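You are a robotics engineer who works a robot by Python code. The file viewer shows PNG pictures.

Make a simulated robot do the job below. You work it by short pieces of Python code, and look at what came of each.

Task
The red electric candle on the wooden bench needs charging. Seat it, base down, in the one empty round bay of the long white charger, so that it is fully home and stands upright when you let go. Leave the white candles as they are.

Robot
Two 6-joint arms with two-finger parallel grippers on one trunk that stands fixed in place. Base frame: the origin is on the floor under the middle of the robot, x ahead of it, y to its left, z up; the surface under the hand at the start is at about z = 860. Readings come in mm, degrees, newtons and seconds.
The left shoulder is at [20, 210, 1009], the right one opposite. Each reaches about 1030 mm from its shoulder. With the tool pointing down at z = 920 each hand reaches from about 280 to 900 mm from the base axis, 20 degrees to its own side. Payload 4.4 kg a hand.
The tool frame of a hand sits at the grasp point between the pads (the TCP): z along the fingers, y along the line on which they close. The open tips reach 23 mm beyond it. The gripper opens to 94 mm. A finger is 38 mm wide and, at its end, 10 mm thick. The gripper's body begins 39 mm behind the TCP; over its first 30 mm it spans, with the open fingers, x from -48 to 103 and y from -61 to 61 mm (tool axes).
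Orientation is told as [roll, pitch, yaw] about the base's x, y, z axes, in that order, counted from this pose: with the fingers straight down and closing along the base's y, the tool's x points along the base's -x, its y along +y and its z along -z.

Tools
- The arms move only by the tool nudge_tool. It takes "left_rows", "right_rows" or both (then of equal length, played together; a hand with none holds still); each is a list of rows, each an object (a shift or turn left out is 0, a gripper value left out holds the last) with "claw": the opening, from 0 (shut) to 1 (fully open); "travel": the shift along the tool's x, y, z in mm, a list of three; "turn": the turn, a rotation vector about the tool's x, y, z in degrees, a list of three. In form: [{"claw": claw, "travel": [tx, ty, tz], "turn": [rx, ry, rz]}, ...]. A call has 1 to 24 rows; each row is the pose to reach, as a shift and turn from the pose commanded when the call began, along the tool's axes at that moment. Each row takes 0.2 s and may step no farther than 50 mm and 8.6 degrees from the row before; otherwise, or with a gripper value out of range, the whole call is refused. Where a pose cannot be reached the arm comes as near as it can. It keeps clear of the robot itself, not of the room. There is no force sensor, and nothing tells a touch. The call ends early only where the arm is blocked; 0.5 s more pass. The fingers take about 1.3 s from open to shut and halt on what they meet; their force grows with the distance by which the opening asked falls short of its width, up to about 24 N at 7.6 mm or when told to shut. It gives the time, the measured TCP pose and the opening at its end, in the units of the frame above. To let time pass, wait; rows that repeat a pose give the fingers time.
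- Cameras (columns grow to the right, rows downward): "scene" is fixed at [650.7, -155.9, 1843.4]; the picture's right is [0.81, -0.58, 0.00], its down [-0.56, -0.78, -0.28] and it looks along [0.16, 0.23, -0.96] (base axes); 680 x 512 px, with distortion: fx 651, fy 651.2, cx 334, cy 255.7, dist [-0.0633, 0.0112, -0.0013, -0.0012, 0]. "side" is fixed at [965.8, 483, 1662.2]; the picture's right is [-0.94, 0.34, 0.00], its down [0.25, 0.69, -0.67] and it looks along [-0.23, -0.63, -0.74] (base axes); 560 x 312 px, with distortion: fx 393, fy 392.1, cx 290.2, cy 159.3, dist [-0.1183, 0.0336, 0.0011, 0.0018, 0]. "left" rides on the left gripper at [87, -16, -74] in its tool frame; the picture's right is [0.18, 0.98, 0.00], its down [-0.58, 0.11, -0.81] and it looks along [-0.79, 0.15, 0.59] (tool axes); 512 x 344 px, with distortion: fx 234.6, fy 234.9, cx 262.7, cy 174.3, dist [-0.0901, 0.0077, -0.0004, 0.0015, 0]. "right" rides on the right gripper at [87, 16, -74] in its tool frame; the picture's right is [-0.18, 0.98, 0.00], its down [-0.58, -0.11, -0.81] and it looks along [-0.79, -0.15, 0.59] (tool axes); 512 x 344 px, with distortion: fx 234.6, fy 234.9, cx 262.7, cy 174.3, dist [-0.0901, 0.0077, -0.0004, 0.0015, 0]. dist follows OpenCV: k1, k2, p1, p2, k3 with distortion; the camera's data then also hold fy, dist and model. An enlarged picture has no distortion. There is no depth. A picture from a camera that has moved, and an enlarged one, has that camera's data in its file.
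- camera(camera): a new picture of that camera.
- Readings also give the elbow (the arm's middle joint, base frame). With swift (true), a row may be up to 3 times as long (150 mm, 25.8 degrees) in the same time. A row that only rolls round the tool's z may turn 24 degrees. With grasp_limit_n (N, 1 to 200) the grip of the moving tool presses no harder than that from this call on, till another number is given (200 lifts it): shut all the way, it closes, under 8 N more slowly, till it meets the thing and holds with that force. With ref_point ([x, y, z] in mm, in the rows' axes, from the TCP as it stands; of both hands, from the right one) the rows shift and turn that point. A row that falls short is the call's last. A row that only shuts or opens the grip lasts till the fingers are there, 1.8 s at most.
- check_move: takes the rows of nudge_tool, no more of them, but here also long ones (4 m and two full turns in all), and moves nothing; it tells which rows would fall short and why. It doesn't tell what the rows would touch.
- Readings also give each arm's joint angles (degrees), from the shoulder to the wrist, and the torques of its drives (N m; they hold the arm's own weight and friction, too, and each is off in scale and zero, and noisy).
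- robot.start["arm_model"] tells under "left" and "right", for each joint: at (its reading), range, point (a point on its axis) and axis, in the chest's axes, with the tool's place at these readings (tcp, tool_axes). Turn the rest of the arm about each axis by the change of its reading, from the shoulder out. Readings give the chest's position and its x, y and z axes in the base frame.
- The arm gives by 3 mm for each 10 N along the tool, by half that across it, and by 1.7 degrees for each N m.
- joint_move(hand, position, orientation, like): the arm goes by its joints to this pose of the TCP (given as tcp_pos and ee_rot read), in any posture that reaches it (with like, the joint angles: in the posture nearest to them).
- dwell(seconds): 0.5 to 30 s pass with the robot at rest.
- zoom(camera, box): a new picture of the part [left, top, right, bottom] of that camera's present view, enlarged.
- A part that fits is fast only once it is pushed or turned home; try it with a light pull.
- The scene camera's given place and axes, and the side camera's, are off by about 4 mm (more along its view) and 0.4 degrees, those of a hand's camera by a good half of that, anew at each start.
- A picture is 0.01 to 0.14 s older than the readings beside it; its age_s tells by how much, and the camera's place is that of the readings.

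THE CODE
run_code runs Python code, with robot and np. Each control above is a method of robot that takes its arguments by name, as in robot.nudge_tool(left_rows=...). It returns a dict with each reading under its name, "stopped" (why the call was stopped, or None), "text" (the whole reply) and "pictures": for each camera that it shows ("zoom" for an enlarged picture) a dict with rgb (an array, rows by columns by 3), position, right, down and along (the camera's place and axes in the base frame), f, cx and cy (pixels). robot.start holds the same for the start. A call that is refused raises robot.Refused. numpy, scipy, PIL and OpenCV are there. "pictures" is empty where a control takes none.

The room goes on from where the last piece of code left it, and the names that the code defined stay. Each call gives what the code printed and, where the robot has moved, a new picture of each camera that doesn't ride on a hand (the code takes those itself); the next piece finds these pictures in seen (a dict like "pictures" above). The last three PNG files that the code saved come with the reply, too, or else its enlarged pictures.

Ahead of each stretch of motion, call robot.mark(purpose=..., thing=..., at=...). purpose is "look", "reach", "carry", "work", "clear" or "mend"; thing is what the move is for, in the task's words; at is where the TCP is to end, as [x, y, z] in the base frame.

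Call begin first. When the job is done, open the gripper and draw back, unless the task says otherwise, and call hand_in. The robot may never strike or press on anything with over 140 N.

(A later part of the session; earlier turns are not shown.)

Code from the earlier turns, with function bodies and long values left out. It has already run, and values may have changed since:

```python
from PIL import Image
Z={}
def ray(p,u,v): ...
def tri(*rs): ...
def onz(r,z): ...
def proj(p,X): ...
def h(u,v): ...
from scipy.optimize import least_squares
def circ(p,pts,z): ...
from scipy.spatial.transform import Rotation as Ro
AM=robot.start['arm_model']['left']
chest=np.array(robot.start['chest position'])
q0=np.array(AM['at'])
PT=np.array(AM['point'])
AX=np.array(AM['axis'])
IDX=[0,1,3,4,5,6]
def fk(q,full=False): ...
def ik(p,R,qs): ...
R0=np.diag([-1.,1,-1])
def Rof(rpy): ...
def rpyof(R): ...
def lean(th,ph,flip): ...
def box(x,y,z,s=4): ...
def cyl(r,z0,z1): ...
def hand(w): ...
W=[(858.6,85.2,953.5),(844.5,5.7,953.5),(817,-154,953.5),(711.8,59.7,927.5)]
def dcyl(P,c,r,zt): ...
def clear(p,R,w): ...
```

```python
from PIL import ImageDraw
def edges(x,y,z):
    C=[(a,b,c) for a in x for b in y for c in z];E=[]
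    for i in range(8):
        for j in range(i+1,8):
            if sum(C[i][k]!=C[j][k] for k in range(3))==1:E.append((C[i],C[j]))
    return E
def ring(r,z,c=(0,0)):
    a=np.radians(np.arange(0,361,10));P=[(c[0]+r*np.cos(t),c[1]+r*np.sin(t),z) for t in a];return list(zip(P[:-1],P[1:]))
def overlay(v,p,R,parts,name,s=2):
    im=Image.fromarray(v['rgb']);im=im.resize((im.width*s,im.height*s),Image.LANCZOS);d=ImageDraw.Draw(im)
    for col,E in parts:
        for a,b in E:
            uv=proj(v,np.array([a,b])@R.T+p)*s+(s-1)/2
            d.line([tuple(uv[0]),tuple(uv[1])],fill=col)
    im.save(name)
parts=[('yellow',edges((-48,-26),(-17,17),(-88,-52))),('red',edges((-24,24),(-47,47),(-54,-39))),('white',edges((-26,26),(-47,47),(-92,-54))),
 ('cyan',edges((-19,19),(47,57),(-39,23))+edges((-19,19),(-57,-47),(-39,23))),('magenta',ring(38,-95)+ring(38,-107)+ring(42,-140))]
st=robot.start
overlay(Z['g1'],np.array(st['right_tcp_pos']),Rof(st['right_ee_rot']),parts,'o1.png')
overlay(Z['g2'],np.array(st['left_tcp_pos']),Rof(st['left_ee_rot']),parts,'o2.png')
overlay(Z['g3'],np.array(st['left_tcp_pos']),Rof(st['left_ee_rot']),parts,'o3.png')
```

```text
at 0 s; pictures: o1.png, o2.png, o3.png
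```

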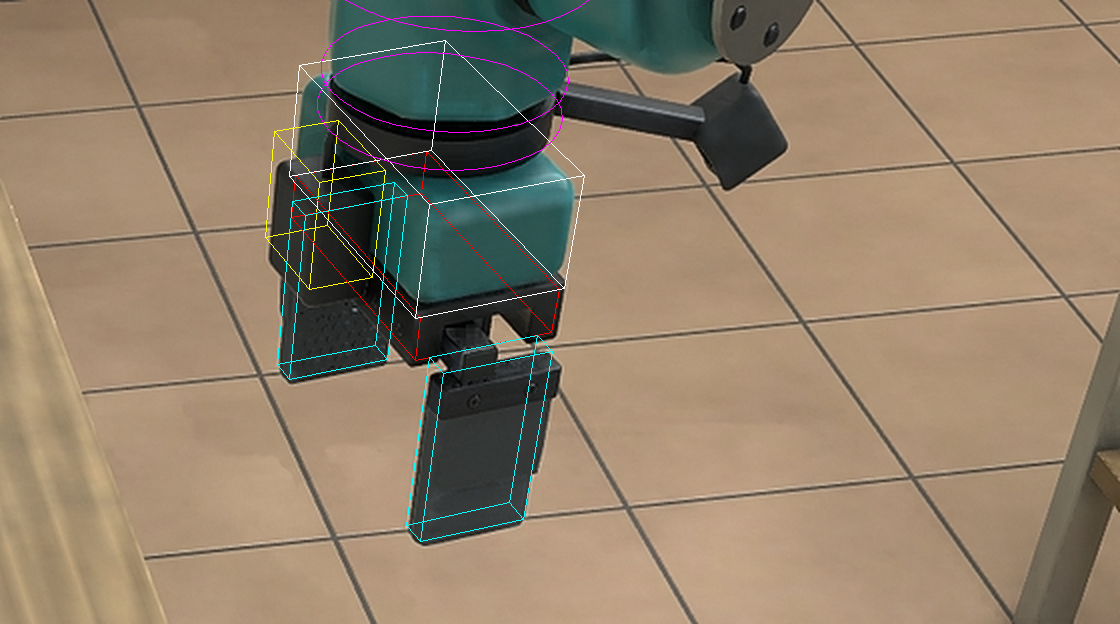

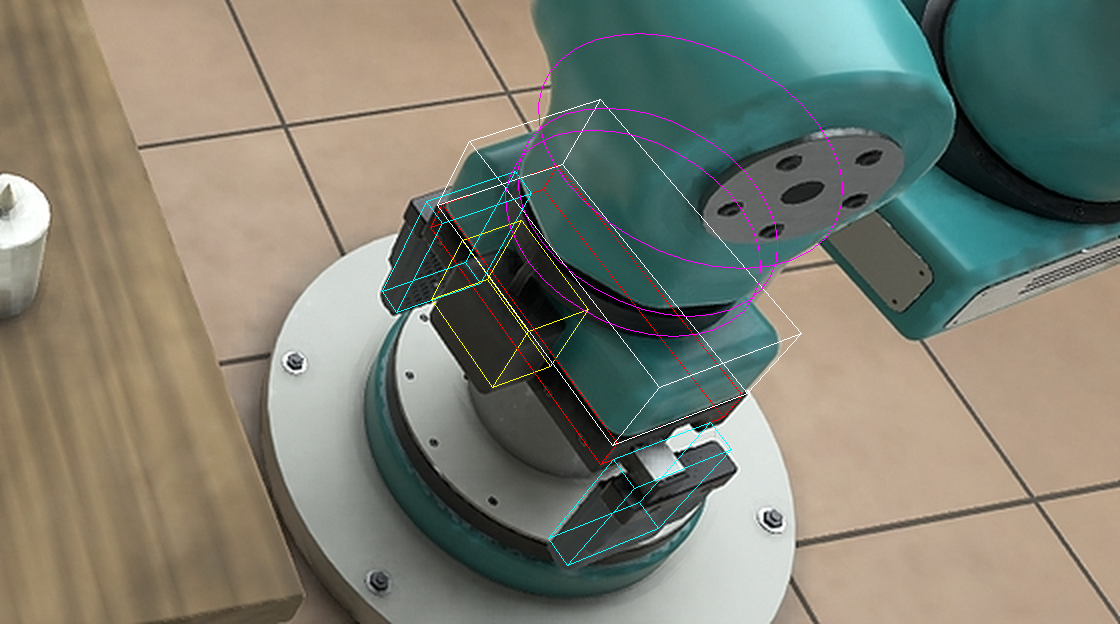

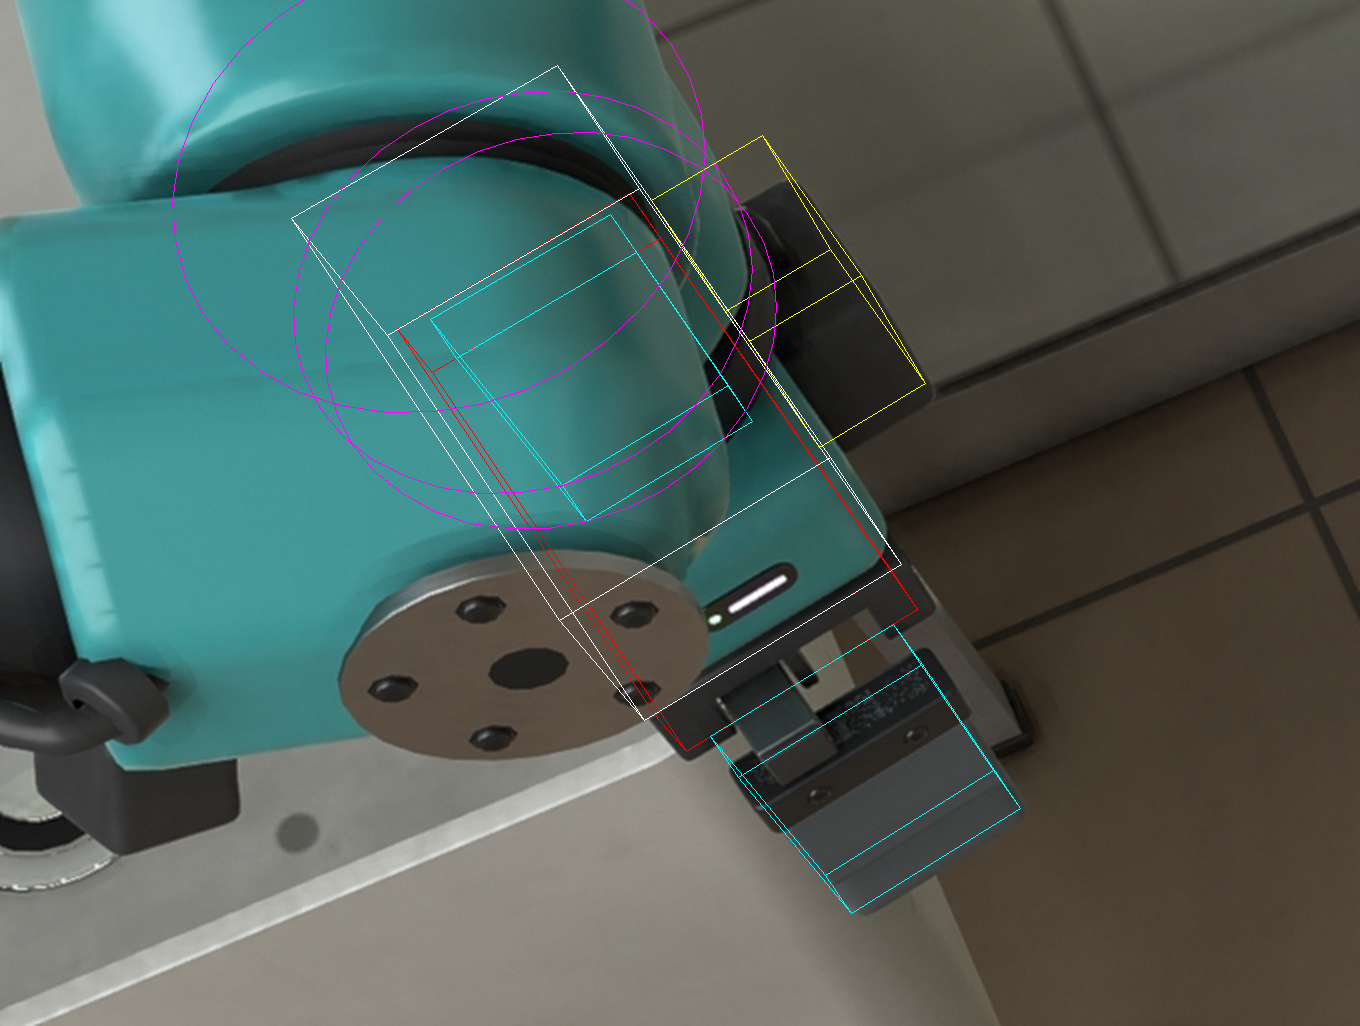

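```python
def hand(w):
    return {'fing':np.vstack([box((-19,19),(w/2,w/2+10),(0,23)),box((-19,19),(-w/2-10,-w/2),(0,23)),box((-20,20),(w/2,w/2+14),(-50,0)),box((-20,20),(-w/2-14,-w/2),(-50,0))]),
       'body':box((-26,26),(-47,47),(-87,-39),3),
       'box':box((-48,-25),(-17,17),(-80,-47),3),
       'cam':np.vstack([box((68,106),(-35,3),(-100,-55)),box((30,90),(-24,0),(-112,-80))]),
       'wrist':np.vstack([cyl(37,-108,-86),cyl(42,-140,-107),cyl(50,-220,-140)])}
HC={}
def clear(p,R,w):
    if w not in HC:HC[w]=hand(w)
    out={}
    for k,P in HC[w].items():
        Q=P@R.T+p
        out[k]=round(float(min(min(dcyl(Q,c,24.3,c[2]),dcyl(Q,c,5.5,c[2]+14),dcyl(Q,c,2,c[2]+27)) for c in W)),0)
    return out
C=np.array([954,70.,927.5])
def contact(p,R):
    s=np.arange(0,73,.5);L=(C-np.outer(s,[0,0,1])-p)@R
    m=(abs(L[:,0])<19)&(L[:,2]<23)&(L[:,2]>-23)
    return m.sum()*.5
res=[]
for th in [30,33,36,39,42,46,50]:
  for ph in [-10,-18,-25,-32,-40,-48]:
    for a in [-10,-5,0,5]:
      for dz in [-3,0,3,6,9]:
        R=lean(th,ph,1);p=C+a*np.array([np.cos(np.radians(ph)),np.sin(np.radians(ph)),0])+[0,0,dz]
        ct=contact(p,R)
        if ct<19: continue
        Wc=p-177*R[:,2]
        dist=np.linalg.norm(Wc-(PT[1]+chest))
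        if dist>848: continue
        c=clear(p,R,72)
        res.append((min(c.values()),th,ph,a,dz,ct,round(dist,1),c))
res.sort(key=lambda r:-r[0])
for r in res[:40]:
    _,th,ph,a,dz=r[:5]
    R=lean(th,ph,1);p=C+a*np.array([np.cos(np.radians(ph)),np.sin(np.radians(ph)),0])+[0,0,dz]
    print(r,ik(p,R,[-12,75,0,35,-10,40,170])[0].round(0))
```

```text
(5.0, 42, -40, 0, 9, np.float64(19.5), np.float64(847.6), {'fing': 12.0, 'body': 5.0, 'box': 9.0, 'cam': 78.0, 'wrist': 20.0}) [-10.  83.   0.  11.   4.  54. 143.]
(4.0, 42, -40, 0, 6, np.float64(22.5), np.float64(847.4), {'fing': 11.0, 'body': 4.0, 'box': 8.0, 'cam': 76.0, 'wrist': 19.0}) [-10.  83.   0.  11.   4.  54. 143.]
(3.0, 36, -10, 5, 6, np.float64(19.5), np.float64(848.0), {'fing': 41.0, 'body': 25.0, 'box': 3.0, 'cam': 83.0, 'wrist': 16.0}) [-14.  81.   0.  21. -25.  47. 190.]
(2.0, 42, -40, 0, 3, np.float64(25.5), np.float64(847.2), {'fing': 10.0, 'body': 2.0, 'box': 8.0, 'cam': 74.0, 'wrist': 18.0}) [-10.  83.   0.  11.   4.  54. 143.]
(2.0, 46, -40, 5, 3, np.float64(19.0), np.float64(843.6), {'fing': 14.0, 'body': 2.0, 'box': 8.0, 'cam': 72.0, 'wrist': 17.0}) [-10.  82.   0.  14.   8.  49. 140.]
(1.0, 36, -10, 0, 9, np.float64(19.5), np.float64(843.2), {'fing': 38.0, 'body': 23.0, 'box': 1.0, 'cam': 81.0, 'wrist': 14.0}) [-14.  77.   0.  30. -27.  43. 193.]
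(1.0, 36, -10, 5, 3, np.float64(22.5), np.float64(847.7), {'fing': 41.0, 'body': 23.0, 'box': 1.0, 'cam': 81.0, 'wrist': 14.0}) [-14.  81.   0.  22. -25.  47. 190.]
(1.0, 39, -32, 0, 9, np.float64(21.0), np.float64(845.8), {'fing': 20.0, 'body': 14.0, 'box': 1.0, 'cam': 79.0, 'wrist': 17.0}) [-11.  83.   0.  12.  -4.  53. 155.]
(1.0, 42, -40, -5, 6, np.float64(20.5), np.float64(843.4), {'fing': 6.0, 'body': 1.0, 'box': 8.0, 'cam': 73.0, 'wrist': 17.0}) [-10.  80.   0.  16.   4.  51. 142.]
(1.0, 42, -40, 0, 0, np.float64(28.5), np.float64(847.1), {'fing': 10.0, 'body': 1.0, 'box': 8.0, 'cam': 71.0, 'wrist': 17.0}) [-10.  83.   0.  11.   4.  54. 143.]
(1.0, 46, -40, 0, 6, np.float64(20.5), np.float64(839.7), {'fing': 9.0, 'body': 1.0, 'box': 8.0, 'cam': 71.0, 'wrist': 16.0}) [-10.  78.   0.  21.   8.  45. 139.]
(-0.0, 36, -10, 0, 6, np.float64(22.5), np.float64(843.0), {'fing': 37.0, 'body': 21.0, 'box': -0.0, 'cam': 79.0, 'wrist': 12.0}) [-14.  77.   0.  30. -28.  43. 193.]
(0.0, 36, -10, 5, 0, np.float64(25.5), np.float64(847.5), {'fing': 41.0, 'body': 21.0, 'box': 0.0, 'cam': 78.0, 'wrist': 11.0}) [-14.  81.   0.  23. -26.  46. 190.]
(0.0, 36, -18, 0, 9, np.float64(19.5), np.float64(844.8), {'fing': 32.0, 'body': 22.0, 'box': 0.0, 'cam': 81.0, 'wrist': 15.0}) [-13.  79.   0.  25. -19.  46. 178.]
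(0.0, 36, -25, 0, 9, np.float64(19.5), np.float64(848.0), {'fing': 27.0, 'body': 20.0, 'box': 0.0, 'cam': 82.0, 'wrist': 17.0}) [-12.  83.   0.  14. -11.  53. 166.]
(-0.0, 39, -32, 0, 6, np.float64(24.0), np.float64(845.6), {'fing': 19.0, 'body': 12.0, 'box': -0.0, 'cam': 77.0, 'wrist': 16.0}) [-11.  82.   0.  13.  -4.  52. 155.]
(-0.0, 42, -40, -5, 3, np.float64(23.5), np.float64(843.2), {'fing': 5.0, 'body': -0.0, 'box': 8.0, 'cam': 72.0, 'wrist': 17.0}) [-10.  80.   0.  17.   4.  51. 142.]
(-0.0, 46, -40, -5, 9, np.float64(19.0), np.float64(835.9), {'fing': 5.0, 'body': -0.0, 'box': 8.0, 'cam': 71.0, 'wrist': 16.0}) [ -9.  76.   0.  26.   9.  43. 139.]
(-0.0, 46, -40, 0, 3, np.float64(23.5), np.float64(839.6), {'fing': 9.0, 'body': -0.0, 'box': 8.0, 'cam': 69.0, 'wrist': 15.0}) [ -9.  78.   0.  22.   8.  45. 139.]
(0.0, 46, -40, 5, 0, np.float64(22.0), np.float64(843.5), {'fing': 14.0, 'body': 0.0, 'box': 8.0, 'cam': 69.0, 'wrist': 14.0}) [-10.  82.   0.  14.   8.  49. 140.]
(-1.0, 36, -10, 0, 3, np.float64(25.5), np.float64(842.8), {'fing': 37.0, 'body': 19.0, 'box': -1.0, 'cam': 77.0, 'wrist': 10.0}) [-14.  77.   0.  31. -28.  42. 193.]
(-1.0, 36, -18, 0, 6, np.float64(22.5), np.float64(844.5), {'fing': 31.0, 'body': 20.0, 'box': -1.0, 'cam': 79.0, 'wrist': 13.0}) [-13.  79.   0.  25. -19.  46. 178.]
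(-1.0, 36, -25, 0, 6, np.float64(22.5), np.float64(847.7), {'fing': 25.0, 'body': 18.0, 'box': -1.0, 'cam': 80.0, 'wrist': 16.0}) [-12.  83.   0.  14. -11.  53. 166.]
(-1.0, 36, -32, -5, 3, np.float64(22.0), np.float64(847.9), {'fing': 15.0, 'body': 9.0, 'box': -1.0, 'cam': 76.0, 'wrist': 15.0}) [-11.  83.   0.  13.  -6.  55. 156.]
(-1.0, 39, -10, 0, 9, np.float64(21.0), np.float64(835.5), {'fing': 36.0, 'body': 20.0, 'box': -1.0, 'cam': 76.0, 'wrist': 9.0}) [-13.  74.   0.  38. -32.  35. 197.]
(-1.0, 39, -10, 5, 3, np.float64(21.5), np.float64(840.0), {'fing': 39.0, 'body': 20.0, 'box': -1.0, 'cam': 76.0, 'wrist': 9.0}) [-13.  76.   0.  34. -30.  37. 195.]
(-1.0, 39, -18, 0, 9, np.float64(21.0), np.float64(837.1), {'fing': 30.0, 'body': 19.0, 'box': -1.0, 'cam': 76.0, 'wrist': 10.0}) [-13.  75.   0.  34. -21.  38. 181.]
(-1.0, 39, -32, 0, 3, np.float64(27.0), np.float64(845.4), {'fing': 18.0, 'body': 10.0, 'box': -1.0, 'cam': 75.0, 'wrist': 15.0}) [-11.  82.   0.  15.  -4.  51. 155.]
(-1.0, 42, -32, 0, 9, np.float64(19.5), np.float64(839.1), {'fing': 18.0, 'body': 10.0, 'box': -1.0, 'cam': 75.0, 'wrist': 14.0}) [-11.  77.   0.  26.  -3.  42. 154.]
(-1.0, 42, -32, 5, 3, np.float64(20.0), np.float64(843.2), {'fing': 21.0, 'body': 10.0, 'box': -1.0, 'cam': 75.0, 'wrist': 13.0}) [-11.  80.   0.  20.  -3.  45. 154.]
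(-1.0, 42, -40, 0, -3, np.float64(31.5), np.float64(846.9), {'fing': 10.0, 'body': -1.0, 'box': 8.0, 'cam': 69.0, 'wrist': 17.0}) [-10.  84.   0.  10.   4.  54. 143.]
(-1.0, 46, -40, -5, 6, np.float64(22.0), np.float64(835.7), {'fing': 4.0, 'body': -1.0, 'box': 8.0, 'cam': 69.0, 'wrist': 15.0}) [ -9.  76.   0.  26.   9.  43. 139.]
(-2.0, 33, -10, -5, 3, np.float64(21.5), np.float64(845.8), {'fing': 34.0, 'body': 18.0, 'box': -2.0, 'cam': 78.0, 'wrist': 11.0}) [-14.  79.   0.  26. -26.  48. 191.]
(-2.0, 36, -10, 5, -3, np.float64(28.5), np.float64(847.3), {'fing': 40.0, 'body': 19.0, 'box': -2.0, 'cam': 76.0, 'wrist': 8.0}) [-13.  81.   0.  23. -26.  46. 190.]
(-2.0, 36, -18, 0, 3, np.float64(25.5), np.float64(844.3), {'fing': 30.0, 'body': 18.0, 'box': -2.0, 'cam': 78.0, 'wrist': 12.0}) [-13.  79.   0.  25. -19.  45. 178.]
(-2.0, 36, -32, -5, 0, np.float64(25.0), np.float64(847.7), {'fing': 14.0, 'body': 7.0, 'box': -2.0, 'cam': 74.0, 'wrist': 14.0}) [-11.  83.   0.  13.  -6.  55. 156.]
(-2.0, 39, -10, 0, 6, np.float64(24.0), np.float64(835.2), {'fing': 36.0, 'body': 18.0, 'box': -2.0, 'cam': 74.0, 'wrist': 7.0}) [-13.  74.   0.  39. -32.  35. 197.]
(-2.0, 39, -18, 5, 3, np.float64(21.5), np.float64(841.6), {'fing': 33.0, 'body': 19.0, 'box': -2.0, 'cam': 76.0, 'wrist': 11.0}) [-13.  77.   0.  29. -20.  40. 179.]
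(-2.0, 39, -25, 0, 9, np.float64(21.0), np.float64(840.6), {'fing': 24.0, 'body': 17.0, 'box': -2.0, 'cam': 77.0, 'wrist': 13.0}) [-12.  77.   0.  27. -12.  42. 167.]
(-2.0, 39, -25, 5, 3, np.float64(21.5), np.float64(844.9), {'fing': 28.0, 'body': 17.0, 'box': -2.0, 'cam': 78.0, 'wrist': 13.0}) [-12.  80.   0.  21. -11.  46. 166.]
at 0 s; pictures: none, as the robot has not moved
```

```python
def pose(th,ph,a,dz,flip=1):
    return C+a*np.array([np.cos(np.radians(ph)),np.sin(np.radians(ph)),0])+[0,0,dz],lean(th,ph,flip)
import time
t0=time.time()
for seedname,seed in [('n',[-12,75,0,35,-10,40,170]),('f',[-12,75,0,35,170,-40,0])]:
  for ph in [-55,-50,-45,-40,-35,-25,-15,-5,5,15,20,25,30,40]:
    best=None;qs=seed
    for th in range(64,23,-2):
        p,R=pose(th,ph,0,10)
        q,e=ik(p,R,seed)
        if e>0.3 or q[3]<8: continue
        best=(th,q.round(0),clear(p,R,68),contact(p,R))
    print(seedname,ph,best)
print(time.time()-t0)
```

```text
n -55 None
n -50 (56, array([ -7.,  81.,   0.,  14.,  26.,  51., 120.]), {'fing': 1.0, 'body': -5.0, 'box': 22.0, 'cam': 69.0, 'wrist': 19.0}, np.float64(13.0))
n -45 (48, array([ -9.,  83.,   0.,   9.,  13.,  54., 133.]), {'fing': 5.0, 'body': 1.0, 'box': 15.0, 'cam': 74.0, 'wrist': 21.0}, np.float64(16.0))
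n -40 (44, array([-10.,  81.,   0.,  14.,   6.,  51., 142.]), {'fing': 11.0, 'body': 3.0, 'box': 8.0, 'cam': 76.0, 'wrist': 19.0}, np.float64(17.5))
n -35 (42, array([-11.,  79.,   0.,  21.,   0.,  47., 150.]), {'fing': 16.0, 'body': 9.0, 'box': 2.0, 'cam': 77.0, 'wrist': 17.0}, np.float64(18.5))
n -25 (38, array([-12.,  78.,   0.,  24., -12.,  45., 167.]), {'fing': 25.0, 'body': 18.0, 'box': -1.0, 'cam': 80.0, 'wrist': 15.0}, np.float64(19.5))
n -15 (36, array([-13.,  78.,   0.,  27., -22.,  45., 184.]), {'fing': 34.0, 'body': 23.0, 'box': 1.0, 'cam': 81.0, 'wrist': 15.0}, np.float64(18.5))
n -5 (34, array([-14.,  81.,   0.,  21., -29.,  50., 196.]), {'fing': 37.0, 'body': 25.0, 'box': 3.0, 'cam': 84.0, 'wrist': 18.0}, np.float64(18.0))
n 5 (36, array([-15.,  78.,   0.,  31., -40.,  46., 216.]), {'fing': 28.0, 'body': 21.0, 'box': 0.0, 'cam': 79.0, 'wrist': 17.0}, np.float64(18.5))
n 15 (38, array([-15.,  79.,   0.,  32., -50.,  48., 231.]), {'fing': 21.0, 'body': 15.0, 'box': 2.0, 'cam': 73.0, 'wrist': 20.0}, np.float64(19.5))
n 20 (38, array([-16.,  84.,   0.,  20., -48.,  54., 231.]), {'fing': 18.0, 'body': 12.0, 'box': 7.0, 'cam': 72.0, 'wrist': 23.0}, np.float64(19.5))
n 25 (42, array([-16.,  80.,   0.,  32., -60.,  51., 247.]), {'fing': 11.0, 'body': 6.0, 'box': 13.0, 'cam': 66.0, 'wrist': 23.0}, np.float64(18.5))
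n 30 (44, array([-16.,  83.,   0.,  27., -62.,  54., 251.]), {'fing': 8.0, 'body': 3.0, 'box': 15.0, 'cam': 64.0, 'wrist': 18.0}, np.float64(17.5))
n 40 (56, array([-16.,  86.,   0.,  28., -80.,  59., 270.]), {'fing': 3.0, 'body': 2.0, 'box': 8.0, 'cam': 56.0, 'wrist': -0.0}, np.float64(13.0))
f -55 (56, array([  2.,  82.,   0.,  22., 216., -51., -80.]), {'fing': 2.0, 'body': -2.0, 'box': 28.0, 'cam': 72.0, 'wrist': 24.0}, np.float64(13.0))
f -50 (50, array([  1.,  81.,   0.,  21., 206., -50., -69.]), {'fing': 2.0, 'body': -1.0, 'box': 22.0, 'cam': 74.0, 'wrist': 25.0}, np.float64(15.0))
f -45 (46, array([  0.,  80.,   0.,  21., 199., -49., -59.]), {'fing': 7.0, 'body': 1.0, 'box': 15.0, 'cam': 76.0, 'wrist': 23.0}, np.float64(16.5))
f -40 (44, array([ -0.,  78.,   0.,  24., 194., -46., -52.]), {'fing': 11.0, 'body': 3.0, 'box': 8.0, 'cam': 76.0, 'wrist': 19.0}, np.float64(17.5))
f -35 (42, array([ -1.,  78.,   0.,  24., 188., -45., -44.]), {'fing': 16.0, 'body': 9.0, 'box': 2.0, 'cam': 77.0, 'wrist': 17.0}, np.float64(18.5))
f -25 (38, array([ -3.,  80.,   0.,  18., 176., -49., -27.]), {'fing': 25.0, 'body': 18.0, 'box': -1.0, 'cam': 80.0, 'wrist': 15.0}, np.float64(19.5))
f -15 (38, array([ -4.,  78.,   0.,  21., 167., -45., -11.]), {'fing': 33.0, 'body': 21.0, 'box': -1.0, 'cam': 78.0, 'wrist': 12.0}, np.float64(19.5))
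f -5 (38, array([ -5.,  78.,   0.,  19., 158., -47.,   4.]), {'fing': 34.0, 'body': 21.0, 'box': -0.0, 'cam': 78.0, 'wrist': 12.0}, np.float64(19.5))
f 5 (38, array([ -7.,  82.,   0.,  11., 150., -53.,  16.]), {'fing': 26.0, 'body': 19.0, 'box': -1.0, 'cam': 76.0, 'wrist': 14.0}, np.float64(19.5))
f 15 (42, array([ -9.,  81.,   0.,  13., 139., -51.,  32.]), {'fing': 17.0, 'body': 10.0, 'box': 0.0, 'cam': 67.0, 'wrist': 15.0}, np.float64(18.5))
f 20 (44, array([-10.,  83.,   0.,  10., 135., -53.,  39.]), {'fing': 13.0, 'body': 4.0, 'box': 6.0, 'cam': 64.0, 'wrist': 18.0}, np.float64(17.5))
f 25 (48, array([-11.,  83.,   0.,  11., 127., -53.,  48.]), {'fing': 6.0, 'body': 1.0, 'box': 11.0, 'cam': 58.0, 'wrist': 11.0}, np.float64(16.0))
f 30 (54, array([-12.,  83.,   0.,  12., 117., -53.,  59.]), {'fing': 2.0, 'body': -4.0, 'box': 10.0, 'cam': 52.0, 'wrist': 0.0}, np.float64(13.5))
f 40 None
48.91997790336609
at 0 s; pictures: none, as the robot has not moved
```

```python
for th,ph,a,dz in [(38,21,0,10),(38,22,0,10),(39,22,0,10),(39,22,2,9),(39,21,2,9),(38,21,1,10),(37,21,0,10),(40,22,3,8),(39,22,0,8)]:
    p,R=pose(th,ph,a,dz)
    q,e=ik(p,R,[-16,80,0,25,-50,50,-129])
    print((th,ph,a,dz),q.round(0),round(e,2),clear(p,R,68),contact(p,R))
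B=np.array([831,-74,880+73.5])
for ph in [-15,-10,-5,0,5,10,20]:
  for up in [10,100]:
    R=lean(39,ph,1);p=B+[0,0,up]
    q,e=ik(p,R,[-30,60,0,60,-60,30,-120])
    print(ph,up,q.round(0),round(e,2),clear(p,R,66))
```

```text
(38, 21, 0, 10) [ -16.   85.    0.   20.  -49.   55. -128.] 0.77 {'fing': 17.0, 'body': 11.0, 'box': 9.0, 'cam': 72.0, 'wrist': 24.0} 19.5
(38, 22, 0, 10) [ -16.   85.    0.   20.  -50.   55. -126.] 1.52 {'fing': 16.0, 'body': 10.0, 'box': 10.0, 'cam': 72.0, 'wrist': 25.0} 19.5
(39, 22, 0, 10) [ -16.   83.    0.   24.  -52.   53. -124.] 0.0 {'fing': 15.0, 'body': 10.0, 'box': 9.0, 'cam': 70.0, 'wrist': 24.0} 20.0
(39, 22, 2, 9) [ -16.   85.    0.   20.  -51.   54. -126.] 0.95 {'fing': 16.0, 'body': 10.0, 'box': 10.0, 'cam': 71.0, 'wrist': 24.0} 19.0
(39, 21, 2, 9) [ -16.   85.    0.   20.  -50.   54. -127.] 0.19 {'fing': 17.0, 'body': 11.0, 'box': 8.0, 'cam': 71.0, 'wrist': 23.0} 19.0
(38, 21, 1, 10) [ -16.   85.    0.   20.  -49.   55. -128.] 1.42 {'fing': 18.0, 'body': 12.0, 'box': 9.0, 'cam': 73.0, 'wrist': 24.0} 20.0
(37, 21, 0, 10) [ -16.   84.    0.   20.  -48.   55. -128.] 2.6 {'fing': 18.0, 'body': 12.0, 'box': 9.0, 'cam': 73.0, 'wrist': 25.0} 19.0
(40, 22, 3, 8) [ -16.   84.    0.   24.  -53.   53. -123.] 0.0 {'fing': 16.0, 'body': 10.0, 'box': 9.0, 'cam': 70.0, 'wrist': 23.0} 18.0
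(39, 22, 0, 8) [ -16.   83.    0.   24.  -52.   53. -123.] 0.0 {'fing': 14.0, 'body': 8.0, 'box': 9.0, 'cam': 69.0, 'wrist': 23.0} 22.0
-15 10 [ -23.   60.    0.   78.  -66.   22. -120.] 0.0 {'fing': 10.0, 'body': 35.0, 'box': 60.0, 'cam': 85.0, 'wrist': 81.0}
-15 100 [ -27.   56.    0.   71.  -48.   30. -138.] 0.0 {'fing': 56.0, 'body': 99.0, 'box': 116.0, 'cam': 165.0, 'wrist': 151.0}
-10 10 [ -24.   60.    0.   78.  -70.   25. -112.] 0.0 {'fing': 11.0, 'body': 39.0, 'box': 64.0, 'cam': 83.0, 'wrist': 85.0}
-10 100 [ -27.   56.    0.   71.  -53.   32. -129.] 0.0 {'fing': 56.0, 'body': 102.0, 'box': 120.0, 'cam': 166.0, 'wrist': 154.0}
-5 10 [ -24.   61.    0.   77.  -72.   28. -106.] 0.0 {'fing': 10.0, 'body': 36.0, 'box': 61.0, 'cam': 82.0, 'wrist': 82.0}
-5 100 [ -27.   57.    0.   71.  -57.   35. -122.] 0.0 {'fing': 56.0, 'body': 100.0, 'box': 117.0, 'cam': 165.0, 'wrist': 151.0}
0 10 [ -25.   61.    0.   76.  -73.   32. -101.] 0.0 {'fing': 9.0, 'body': 32.0, 'box': 57.0, 'cam': 81.0, 'wrist': 77.0}
0 100 [ -28.   57.    0.   70.  -59.   38. -116.] 0.0 {'fing': 57.0, 'body': 97.0, 'box': 113.0, 'cam': 164.0, 'wrist': 148.0}
5 10 [-25.  62.   0.  75. -73.  35. -97.] 0.0 {'fing': 7.0, 'body': 28.0, 'box': 53.0, 'cam': 80.0, 'wrist': 73.0}
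5 100 [ -28.   58.    0.   69.  -61.   41. -110.] 0.0 {'fing': 58.0, 'body': 95.0, 'box': 109.0, 'cam': 164.0, 'wrist': 145.0}
10 10 [-26.  63.   0.  74. -73.  39. -94.] 0.0 {'fing': 7.0, 'body': 26.0, 'box': 48.0, 'cam': 79.0, 'wrist': 69.0}
10 100 [ -29.   59.    0.   67.  -61.   45. -106.] 0.0 {'fing': 60.0, 'body': 93.0, 'box': 105.0, 'cam': 164.0, 'wrist': 142.0}
20 10 [-27.  65.   0.  69. -70.  47. -88.] 0.0 {'fing': 6.0, 'body': 21.0, 'box': 39.0, 'cam': 79.0, 'wrist': 60.0}
20 100 [-30.  62.   0.  63. -62.  53. -99.] 0.0 {'fing': 63.0, 'body': 90.0, 'box': 98.0, 'cam': 163.0, 'wrist': 136.0}
at 0 s; pictures: none, as the robot has not moved
```

```python
cmd_p=np.array(st['left_tcp_pos'],float);cmd_R=Rof(st['left_ee_rot'])
def rows_for(poses,claws=None):
    out=[]
    for i,(p,R) in enumerate(poses):
        r={'travel':[float(x) for x in cmd_R.T@(p-cmd_p)],'turn':[float(x) for x in np.degrees(Ro.from_matrix(cmd_R.T@R).as_rotvec())]}
        if claws is not None: r['claw']=float(claws[i])
        out.append(r)
    return out
def mkpath(pg,Rg,n=24):
    qg,e=ik(pg,Rg,[-16,75,0,40,-50,48,-129])
    v=np.minimum(1,np.minimum((np.arange(n)+.7)/3.5,(n-np.arange(n)-.3)/3.5));s=np.cumsum(v)/v.sum()
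    qs=np.array(st['left_joint angles'])
    e0=cmd_p-fk(qs)[0]
    P=[]
    for x in s:
        p,R=fk(qs+(qg-qs)*x);P.append((p+e0*(1-x),R))
    return P,qg
for th in [39,40,41,42]:
    p,R=pose(th,22,0,9)
    u=np.array([np.cos(np.radians(22)),np.sin(np.radians(22)),0])
    pre=p-38*u+[0,0,62]
    P,qg=mkpath(pre,R,12)
    r=robot.check_move(left_rows=rows_for(P+[(p,R)]+[(p+k*u,R) for k in (2,4,6,8,10,12)]))
    print(th,qg.round(0),clear(p,R,68),contact(p,R),r['text'])
```

```text
39 [ -18.   69.    0.   48.  -59.   49. -111.] {'fing': 15.0, 'body': 9.0, 'box': 9.0, 'cam': 70.0, 'wrist': 23.0} 21.0 left hand would fall short: row 15, 16, 17, 18, 19 (row 15: the arm is stretched; short by 4.0 mm and 0.0 degrees; no clear posture reaches the last pose from here)
40 [ -18.   68.    0.   50.  -61.   48. -109.] {'fing': 14.0, 'body': 8.0, 'box': 9.0, 'cam': 68.0, 'wrist': 22.0} 21.0 left hand would fall short: row 16, 17, 18, 19 (row 16: the arm is stretched; short by 3.0 mm and 0.0 degrees; no clear posture reaches the last pose from here)
41 [ -18.   68.    0.   51.  -63.   47. -107.] {'fing': 13.0, 'body': 7.0, 'box': 9.0, 'cam': 67.0, 'wrist': 21.0} 20.0 left hand would fall short: row 18, 19 (row 18: the arm is stretched; short by 4.0 mm and 0.0 degrees; no clear posture reaches the last pose from here; it does with the tool turned by [-7.0, -26.0, -14.0] degrees about the base axes)
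42 [ -18.   67.    0.   53.  -65.   47. -105.] {'fing': 12.0, 'body': 5.0, 'box': 9.0, 'cam': 66.0, 'wrist': 21.0} 19.5 left hand would fall short: row 19 (row 19: the arm is stretched; short by 4.0 mm and 0.0 degrees; no clear posture reaches the last pose from here; it does with the tool turned by [-7.0, -26.0, -14.0] degrees about the base axes)
at 0 s; pictures: scene, side
```

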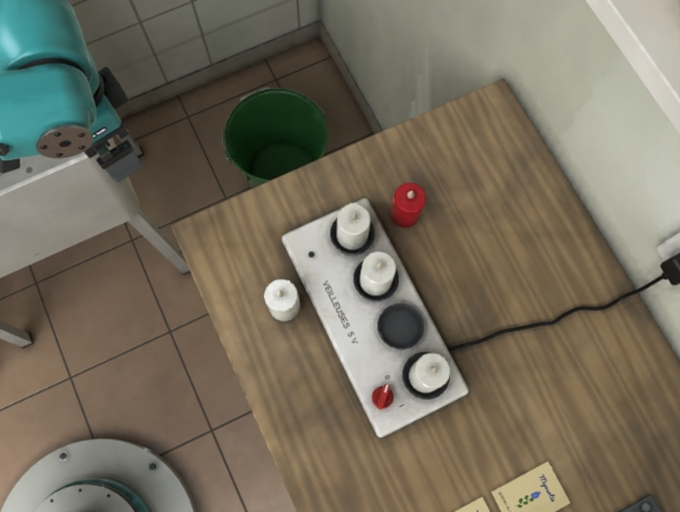

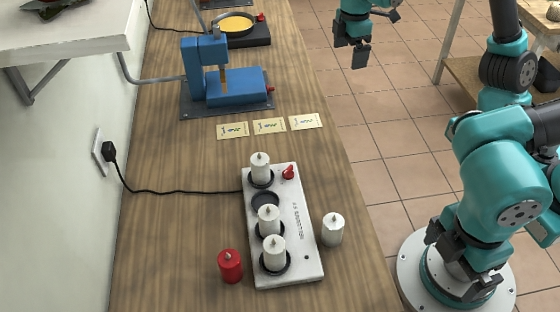

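```python
TH,PH=40.5,21.5
pg,Rg=pose(TH,PH,0,9.5)
u=np.array([np.cos(np.radians(PH)),np.sin(np.radians(PH)),0])
pre=pg-36*u+[0,0,60]
P,qg=mkpath(pre,Rg,24)
print(pg,clear(pg,Rg,68),contact(pg,Rg),pre,qg.round(0))
prev=(cmd_p,cmd_R)
for p,R in P:
    print(p.round(0),rpyof(R).round(0),round(np.linalg.norm(p-prev[0]),1),round(np.degrees(Ro.from_matrix(prev[1].T@R).magnitude()),1),min(clear(p,R,94).values()));prev=(p,R)
for s in np.linspace(0,1,7): print(clear(pre+(pg-pre)*s,Rg,68))
claws=np.interp(np.arange(24),[0,12,20,23],[1,1,68/94,68/94])
rows1=rows_for(P,claws)
print(robot.check_move(left_rows=rows1)['text'])
```

```text
[954.  70. 937.] {'fing': 14.0, 'body': 8.0, 'box': 8.0, 'cam': 68.0, 'wrist': 22.0} 20.0 [920.50496755  56.80595584 997.        ] [ -18.   68.    0.   50.  -61.   48. -109.]
[ 637.  305. 1135.] [ 0. -0. -2.] 4.1 1.5 250.0
[ 646.  302. 1133.] [ 1. -1. -5.] 9.9 3.6 245.0
[ 660.  297. 1129.] [  2.  -2. -11.] 15.6 5.8 235.0
[ 679.  290. 1123.] [  4.  -2. -18.] 20.2 7.5 224.0
[ 697.  282. 1118.] [  7.  -3. -25.] 20.2 7.5 213.0
[ 714.  274. 1112.] [  9.  -3. -32.] 20.2 7.6 202.0
[ 731.  265. 1107.] [ 11.  -2. -40.] 20.1 7.6 192.0
[ 748.  255. 1101.] [ 13.  -1. -47.] 20.1 7.6 183.0
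[ 764.  245. 1095.] [ 15.   1. -54.] 20.0 7.7 175.0
[ 779.  234. 1089.] [ 17.   3. -61.] 20.0 7.7 164.0
[ 794.  223. 1082.] [ 19.   5. -69.] 20.0 7.7 150.0
[ 809.  211. 1076.] [ 20.   8. -76.] 19.9 7.7 135.0
[ 823.  198. 1069.] [ 21.  11. -82.] 19.9 7.8 121.0
[ 836.  185. 1062.] [ 21.  14. -89.] 19.9 7.8 107.0
[ 849.  172. 1055.] [ 21.  17. -97.] 19.8 7.8 93.0
[ 861.  158. 1048.] [  21.   21. -104.] 19.8 7.8 79.0
[ 872.  143. 1041.] [  19.   24. -111.] 19.8 7.9 66.0
[ 883.  128. 1033.] [  18.   28. -119.] 19.8 7.9 54.0
[ 893.  113. 1025.] [  15.   31. -127.] 19.8 7.9 43.0
[ 902.   97. 1017.] [  12.   35. -135.] 19.9 7.9 34.0
[ 910.   81. 1009.] [   8.   37. -144.] 19.9 7.9 28.0
[ 916.   68. 1003.] [   4.   39. -152.] 15.4 6.1 26.0
[919.  60. 999.] [   1.   40. -156.] 9.7 3.9 25.0
[921.  57. 997.] [   0.   41. -158.] 4.0 1.6 25.0
{'fing': 25.0, 'body': 29.0, 'box': 29.0, 'cam': 101.0, 'wrist': 61.0}
{'fing': 23.0, 'body': 20.0, 'box': 27.0, 'cam': 93.0, 'wrist': 52.0}
{'fing': 21.0, 'body': 15.0, 'box': 25.0, 'cam': 85.0, 'wrist': 44.0}
{'fing': 19.0, 'body': 13.0, 'box': 20.0, 'cam': 79.0, 'wrist': 38.0}
{'fing': 18.0, 'body': 12.0, 'box': 11.0, 'cam': 74.0, 'wrist': 34.0}
{'fing': 16.0, 'body': 10.0, 'box': 9.0, 'cam': 70.0, 'wrist': 26.0}
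{'fing': 14.0, 'body': 8.0, 'box': 8.0, 'cam': 68.0, 'wrist': 22.0}
every row is in reach
at 0 s; pictures: scene, side
```

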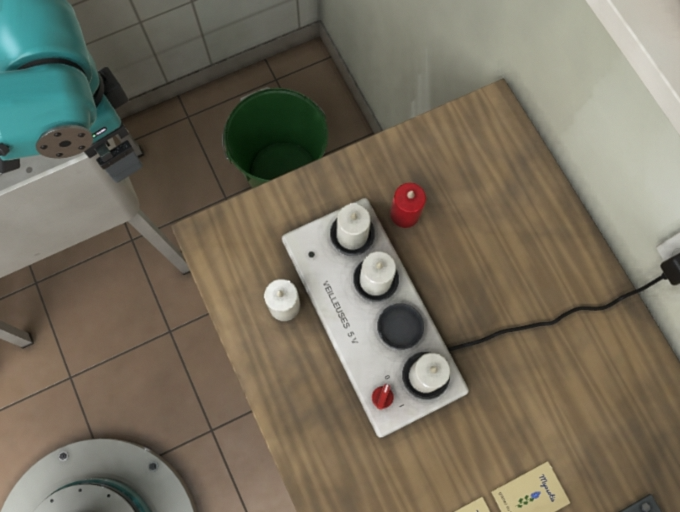

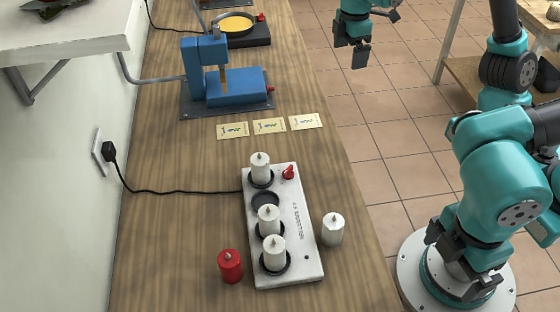

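```python
def go(poses,claws=None,**kw):
    global cmd_p,cmd_R,last
    last=robot.nudge_tool(left_rows=rows_for(poses,claws),**kw)
    cmd_p,cmd_R=poses[-1][0].copy(),poses[-1][1].copy()
    print('stopped',last['stopped'],{k:last[k] for k in ['t','left_tcp_pos','left_ee_rot','left_grip_width','left_joint angles','left_joint torques']})
    print('cmd',cmd_p.round(1),rpyof(cmd_R).round(1))
    return last
robot.mark(purpose='reach',thing='red electric candle',at=[float(x) for x in pg])
go(P,claws)
Z['p1']=robot.zoom(camera='left',box=[110,20,410,222])['pictures']['zoom']
Z['p2']=robot.zoom(camera='side',box=[170,185,340,300])['pictures']['zoom']
Z['p3']=robot.zoom(camera='scene',box=[320,130,480,250])['pictures']['zoom']
I3=np.eye(3);O=np.zeros(3)
def candle(c,zt,col): return (col,ring(24,zt,c[:2])+ring(24,zt-73.5,c[:2])+[((c[0],c[1],zt),(c[0],c[1],zt+26.7))])
def handparts(w,p,R):
    E=edges((-19,19),(w/2,w/2+10),(-39,23))+edges((-19,19),(-w/2-10,-w/2),(-39,23))
    return ('cyan',[(R@np.array(a)+p,R@np.array(b)+p) for a,b in E])
def scene_parts(l): return [candle(C,927.5,'yellow')]+[candle(c,c[2],'lime') for c in W]+[handparts(l['left_grip_width'],np.array(l['left_tcp_pos']),Rof(l['left_ee_rot']))]
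for k in ['p1','p2','p3']: overlay(Z[k],O,I3,scene_parts(last),k+'.png')
```

```text
stopped None {'t': 5.2, 'left_tcp_pos': [920.7, 55.6, 995.6], 'left_ee_rot': [0.2, 40.6, -158.5], 'left_grip_width': 67.7, 'left_joint angles': [-18.1, 68.3, 0.0, 50.7, -61.8, 47.2, -108.6], 'left_joint torques': [-20.55, -44.34, 1.04, -8.64, -1.35, -0.32, 0.22]}
cmd [920.5  56.8 997. ] [   0.    40.5 -158.5]
at 5 s; pictures: scene, side, p1.png, p2.png, p3.png
```

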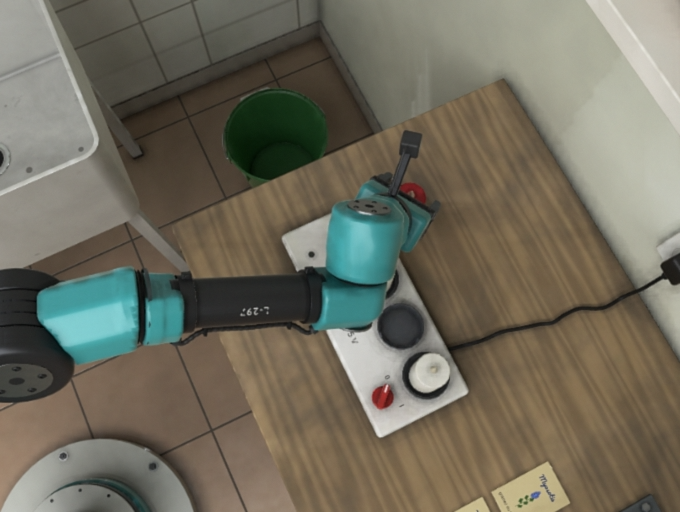

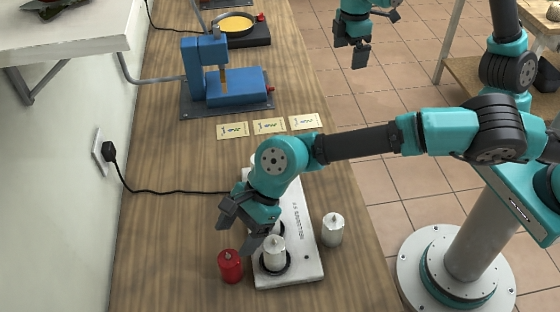

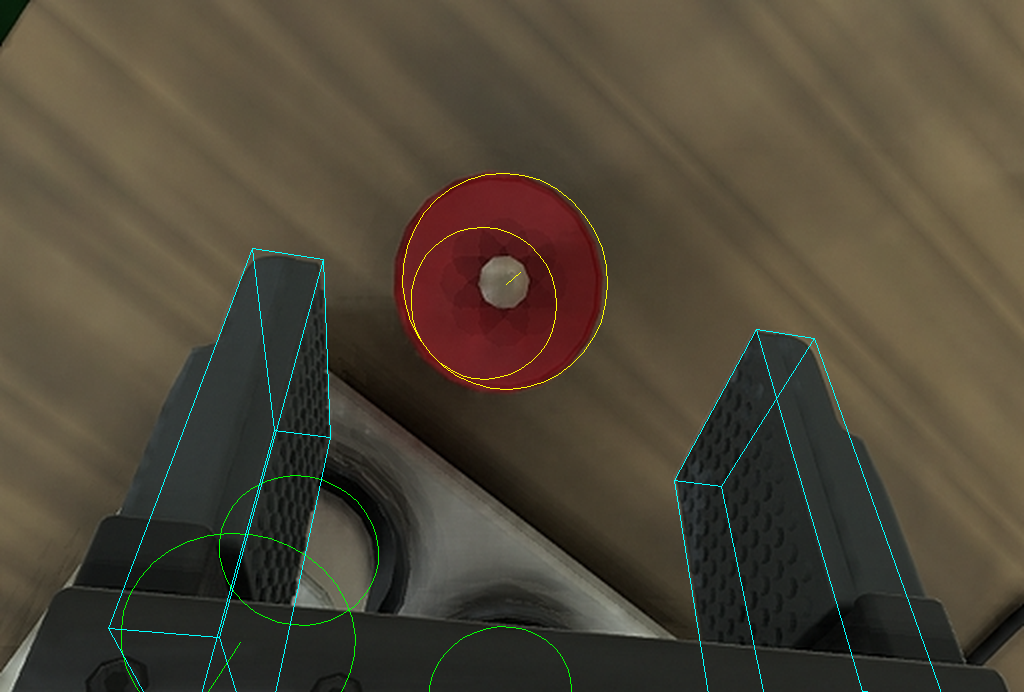

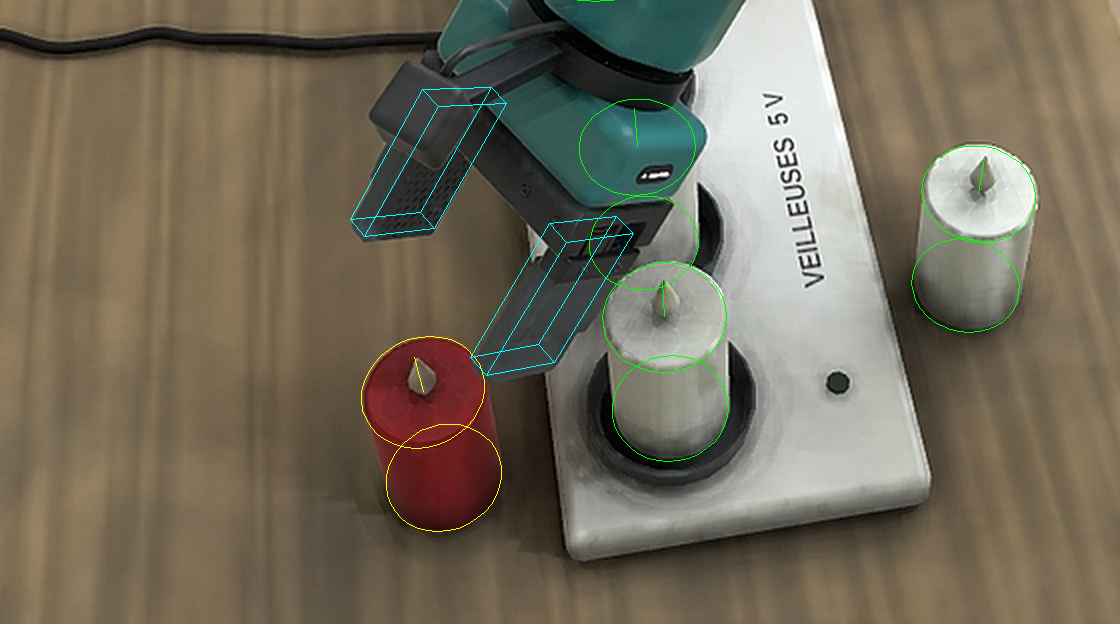

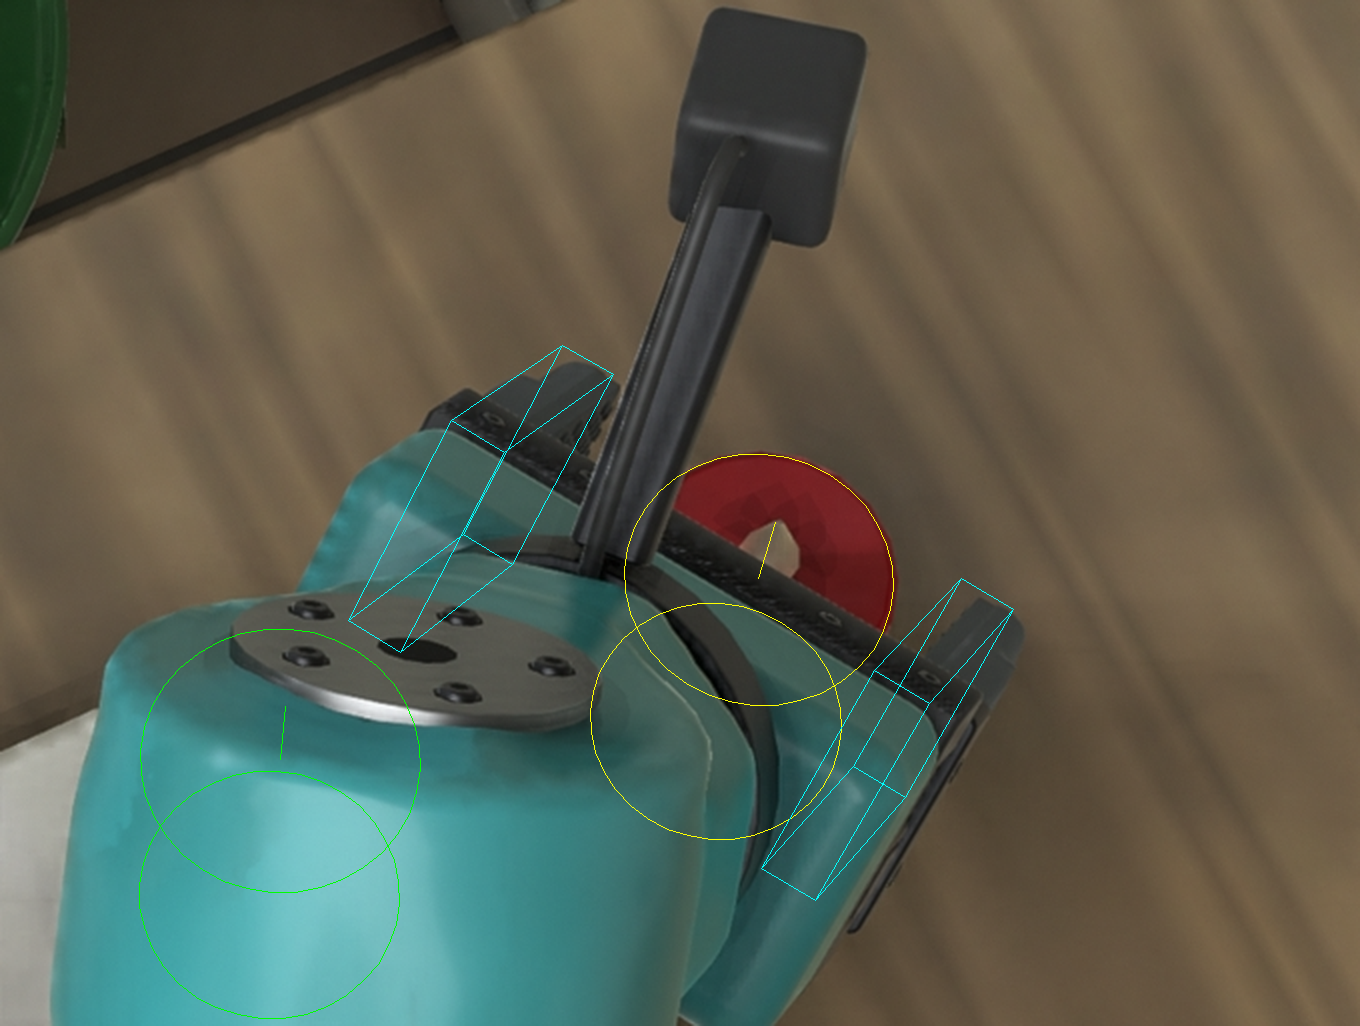

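```python
nrm=np.array([-u[1],u[0],0])
pg2=pg+2.0*nrm+[0,0,0.5]
def ease(n): 
    t=np.arange(1,n+1)/n; return t*t*(3-2*t)
p0=cmd_p.copy()
P=[(p0+(pg2-p0)*s,Rg) for s in ease(8)]
go(P)
print(last['text'][:300])
Z['p1']=robot.zoom(camera='left',box=[110,40,410,242])['pictures']['zoom']
Z['p2']=robot.zoom(camera='side',box=[180,205,320,295])['pictures']['zoom']
for k in ['p1','p2']: overlay(Z[k],O,I3,scene_parts(last),k+'.png')
```

```text
stopped None {'t': 7.2, 'left_tcp_pos': [953.3, 71.2, 937.9], 'left_ee_rot': [0.3, 40.7, -158.3], 'left_grip_width': 67.7, 'left_joint angles': [-15.6, 78.7, 0.0, 34.5, -57.4, 48.1, -116.7], 'left_joint torques': [-21.89, -45.94, 0.91, -8.78, -1.41, -0.41, 0.24]}
cmd [953.3  71.9 937.5] [   0.    40.5 -158.5]
t: 7.2
left_tcp_pos: [953.3, 71.2, 937.9]
left_ee_rot: [0.3, 40.7, -158.3]
left_grip_width: 67.7
left_joint angles: [-15.6, 78.7, 0.0, 34.5, -57.4, 48.1, -116.7]
left_joint torques: [-21.89, -45.94, 0.91, -8.78, -1.41, -0.41, 0.24]
left_elbow: [469.7, 108.0, 1100.6]
right_tcp_pos: [535.0, -272.7, 11
at 7 s; pictures: scene, side, p1.png, p2.png
```

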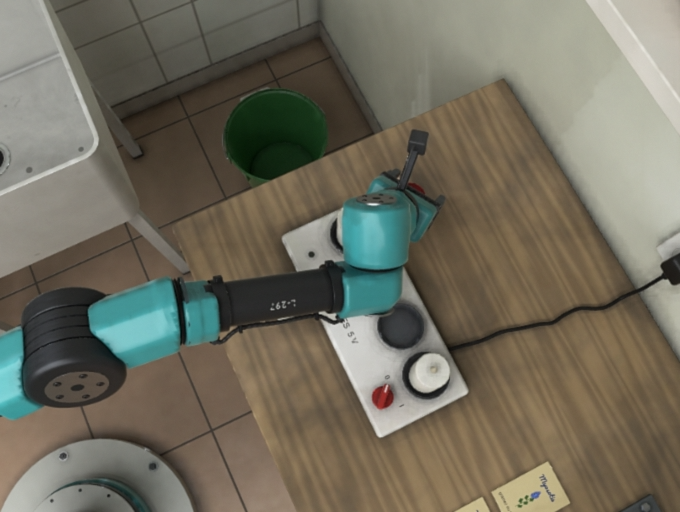

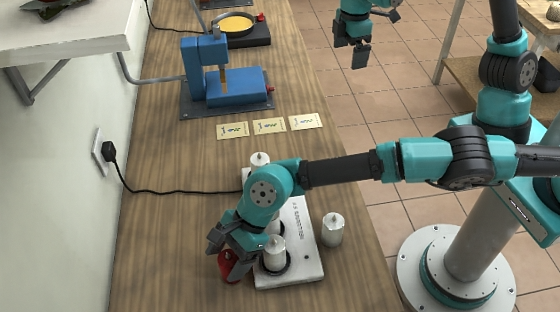

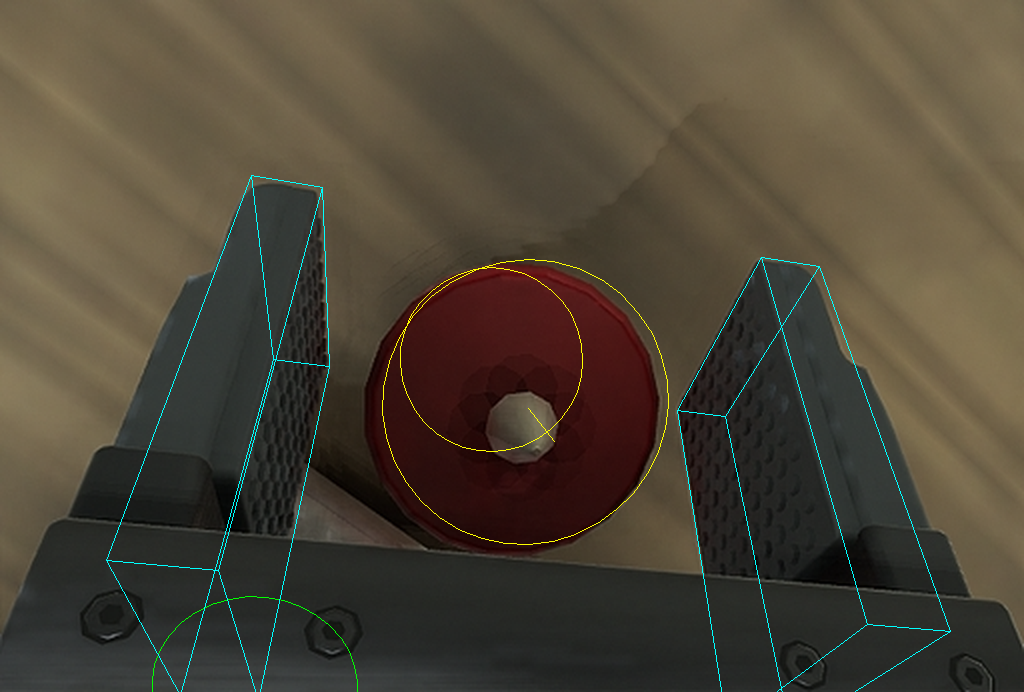

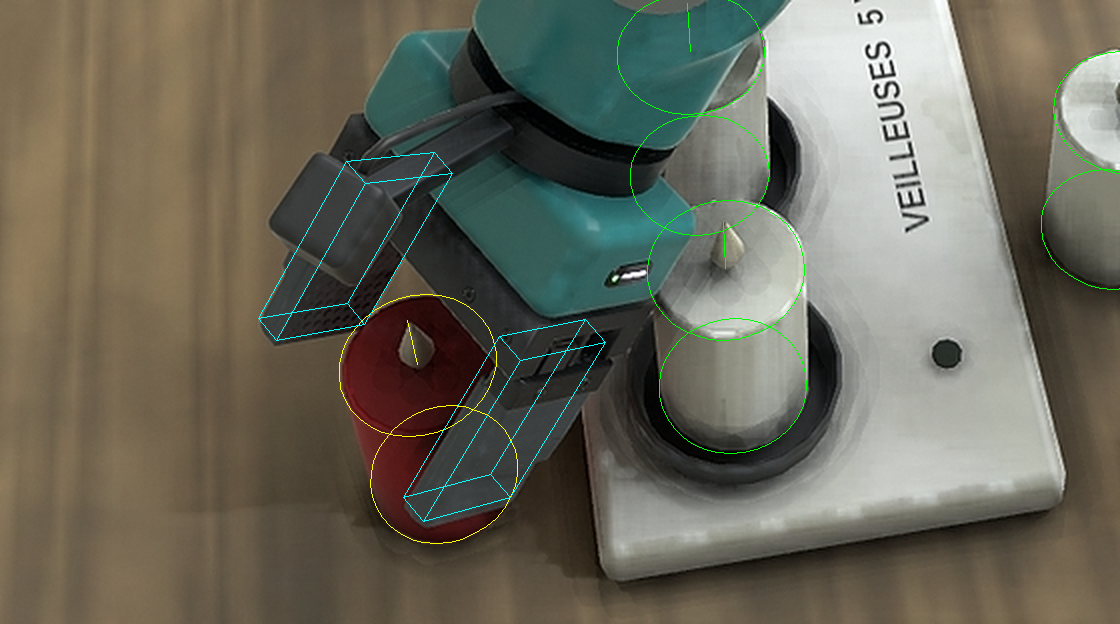

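```python
go([(cmd_p,cmd_R)],[0.0],grasp_limit_n=22)
Z['p1']=robot.zoom(camera='left',box=[110,40,410,242])['pictures']['zoom']
Z['p2']=robot.zoom(camera='side',box=[180,205,320,295])['pictures']['zoom']
for k in ['p1','p2']: overlay(Z[k],O,I3,scene_parts(last),k+'.png')
G=last;Z['grip']=Z['p1']
```

```text
stopped None {'t': 8.4, 'left_tcp_pos': [952.9, 70.9, 937.7], 'left_ee_rot': [-0.1, 40.5, -158.7], 'left_grip_width': 47.0, 'left_joint angles': [-15.7, 79.0, 0.0, 34.0, -57.0, 48.5, -117.4], 'left_joint torques': [-22.12, -45.64, 0.8, -9.13, -1.37, -0.38, 0.27]}
cmd [953.3  71.9 937.5] [   0.    40.5 -158.5]
at 8 s; pictures: scene, side, p1.png, p2.png
```

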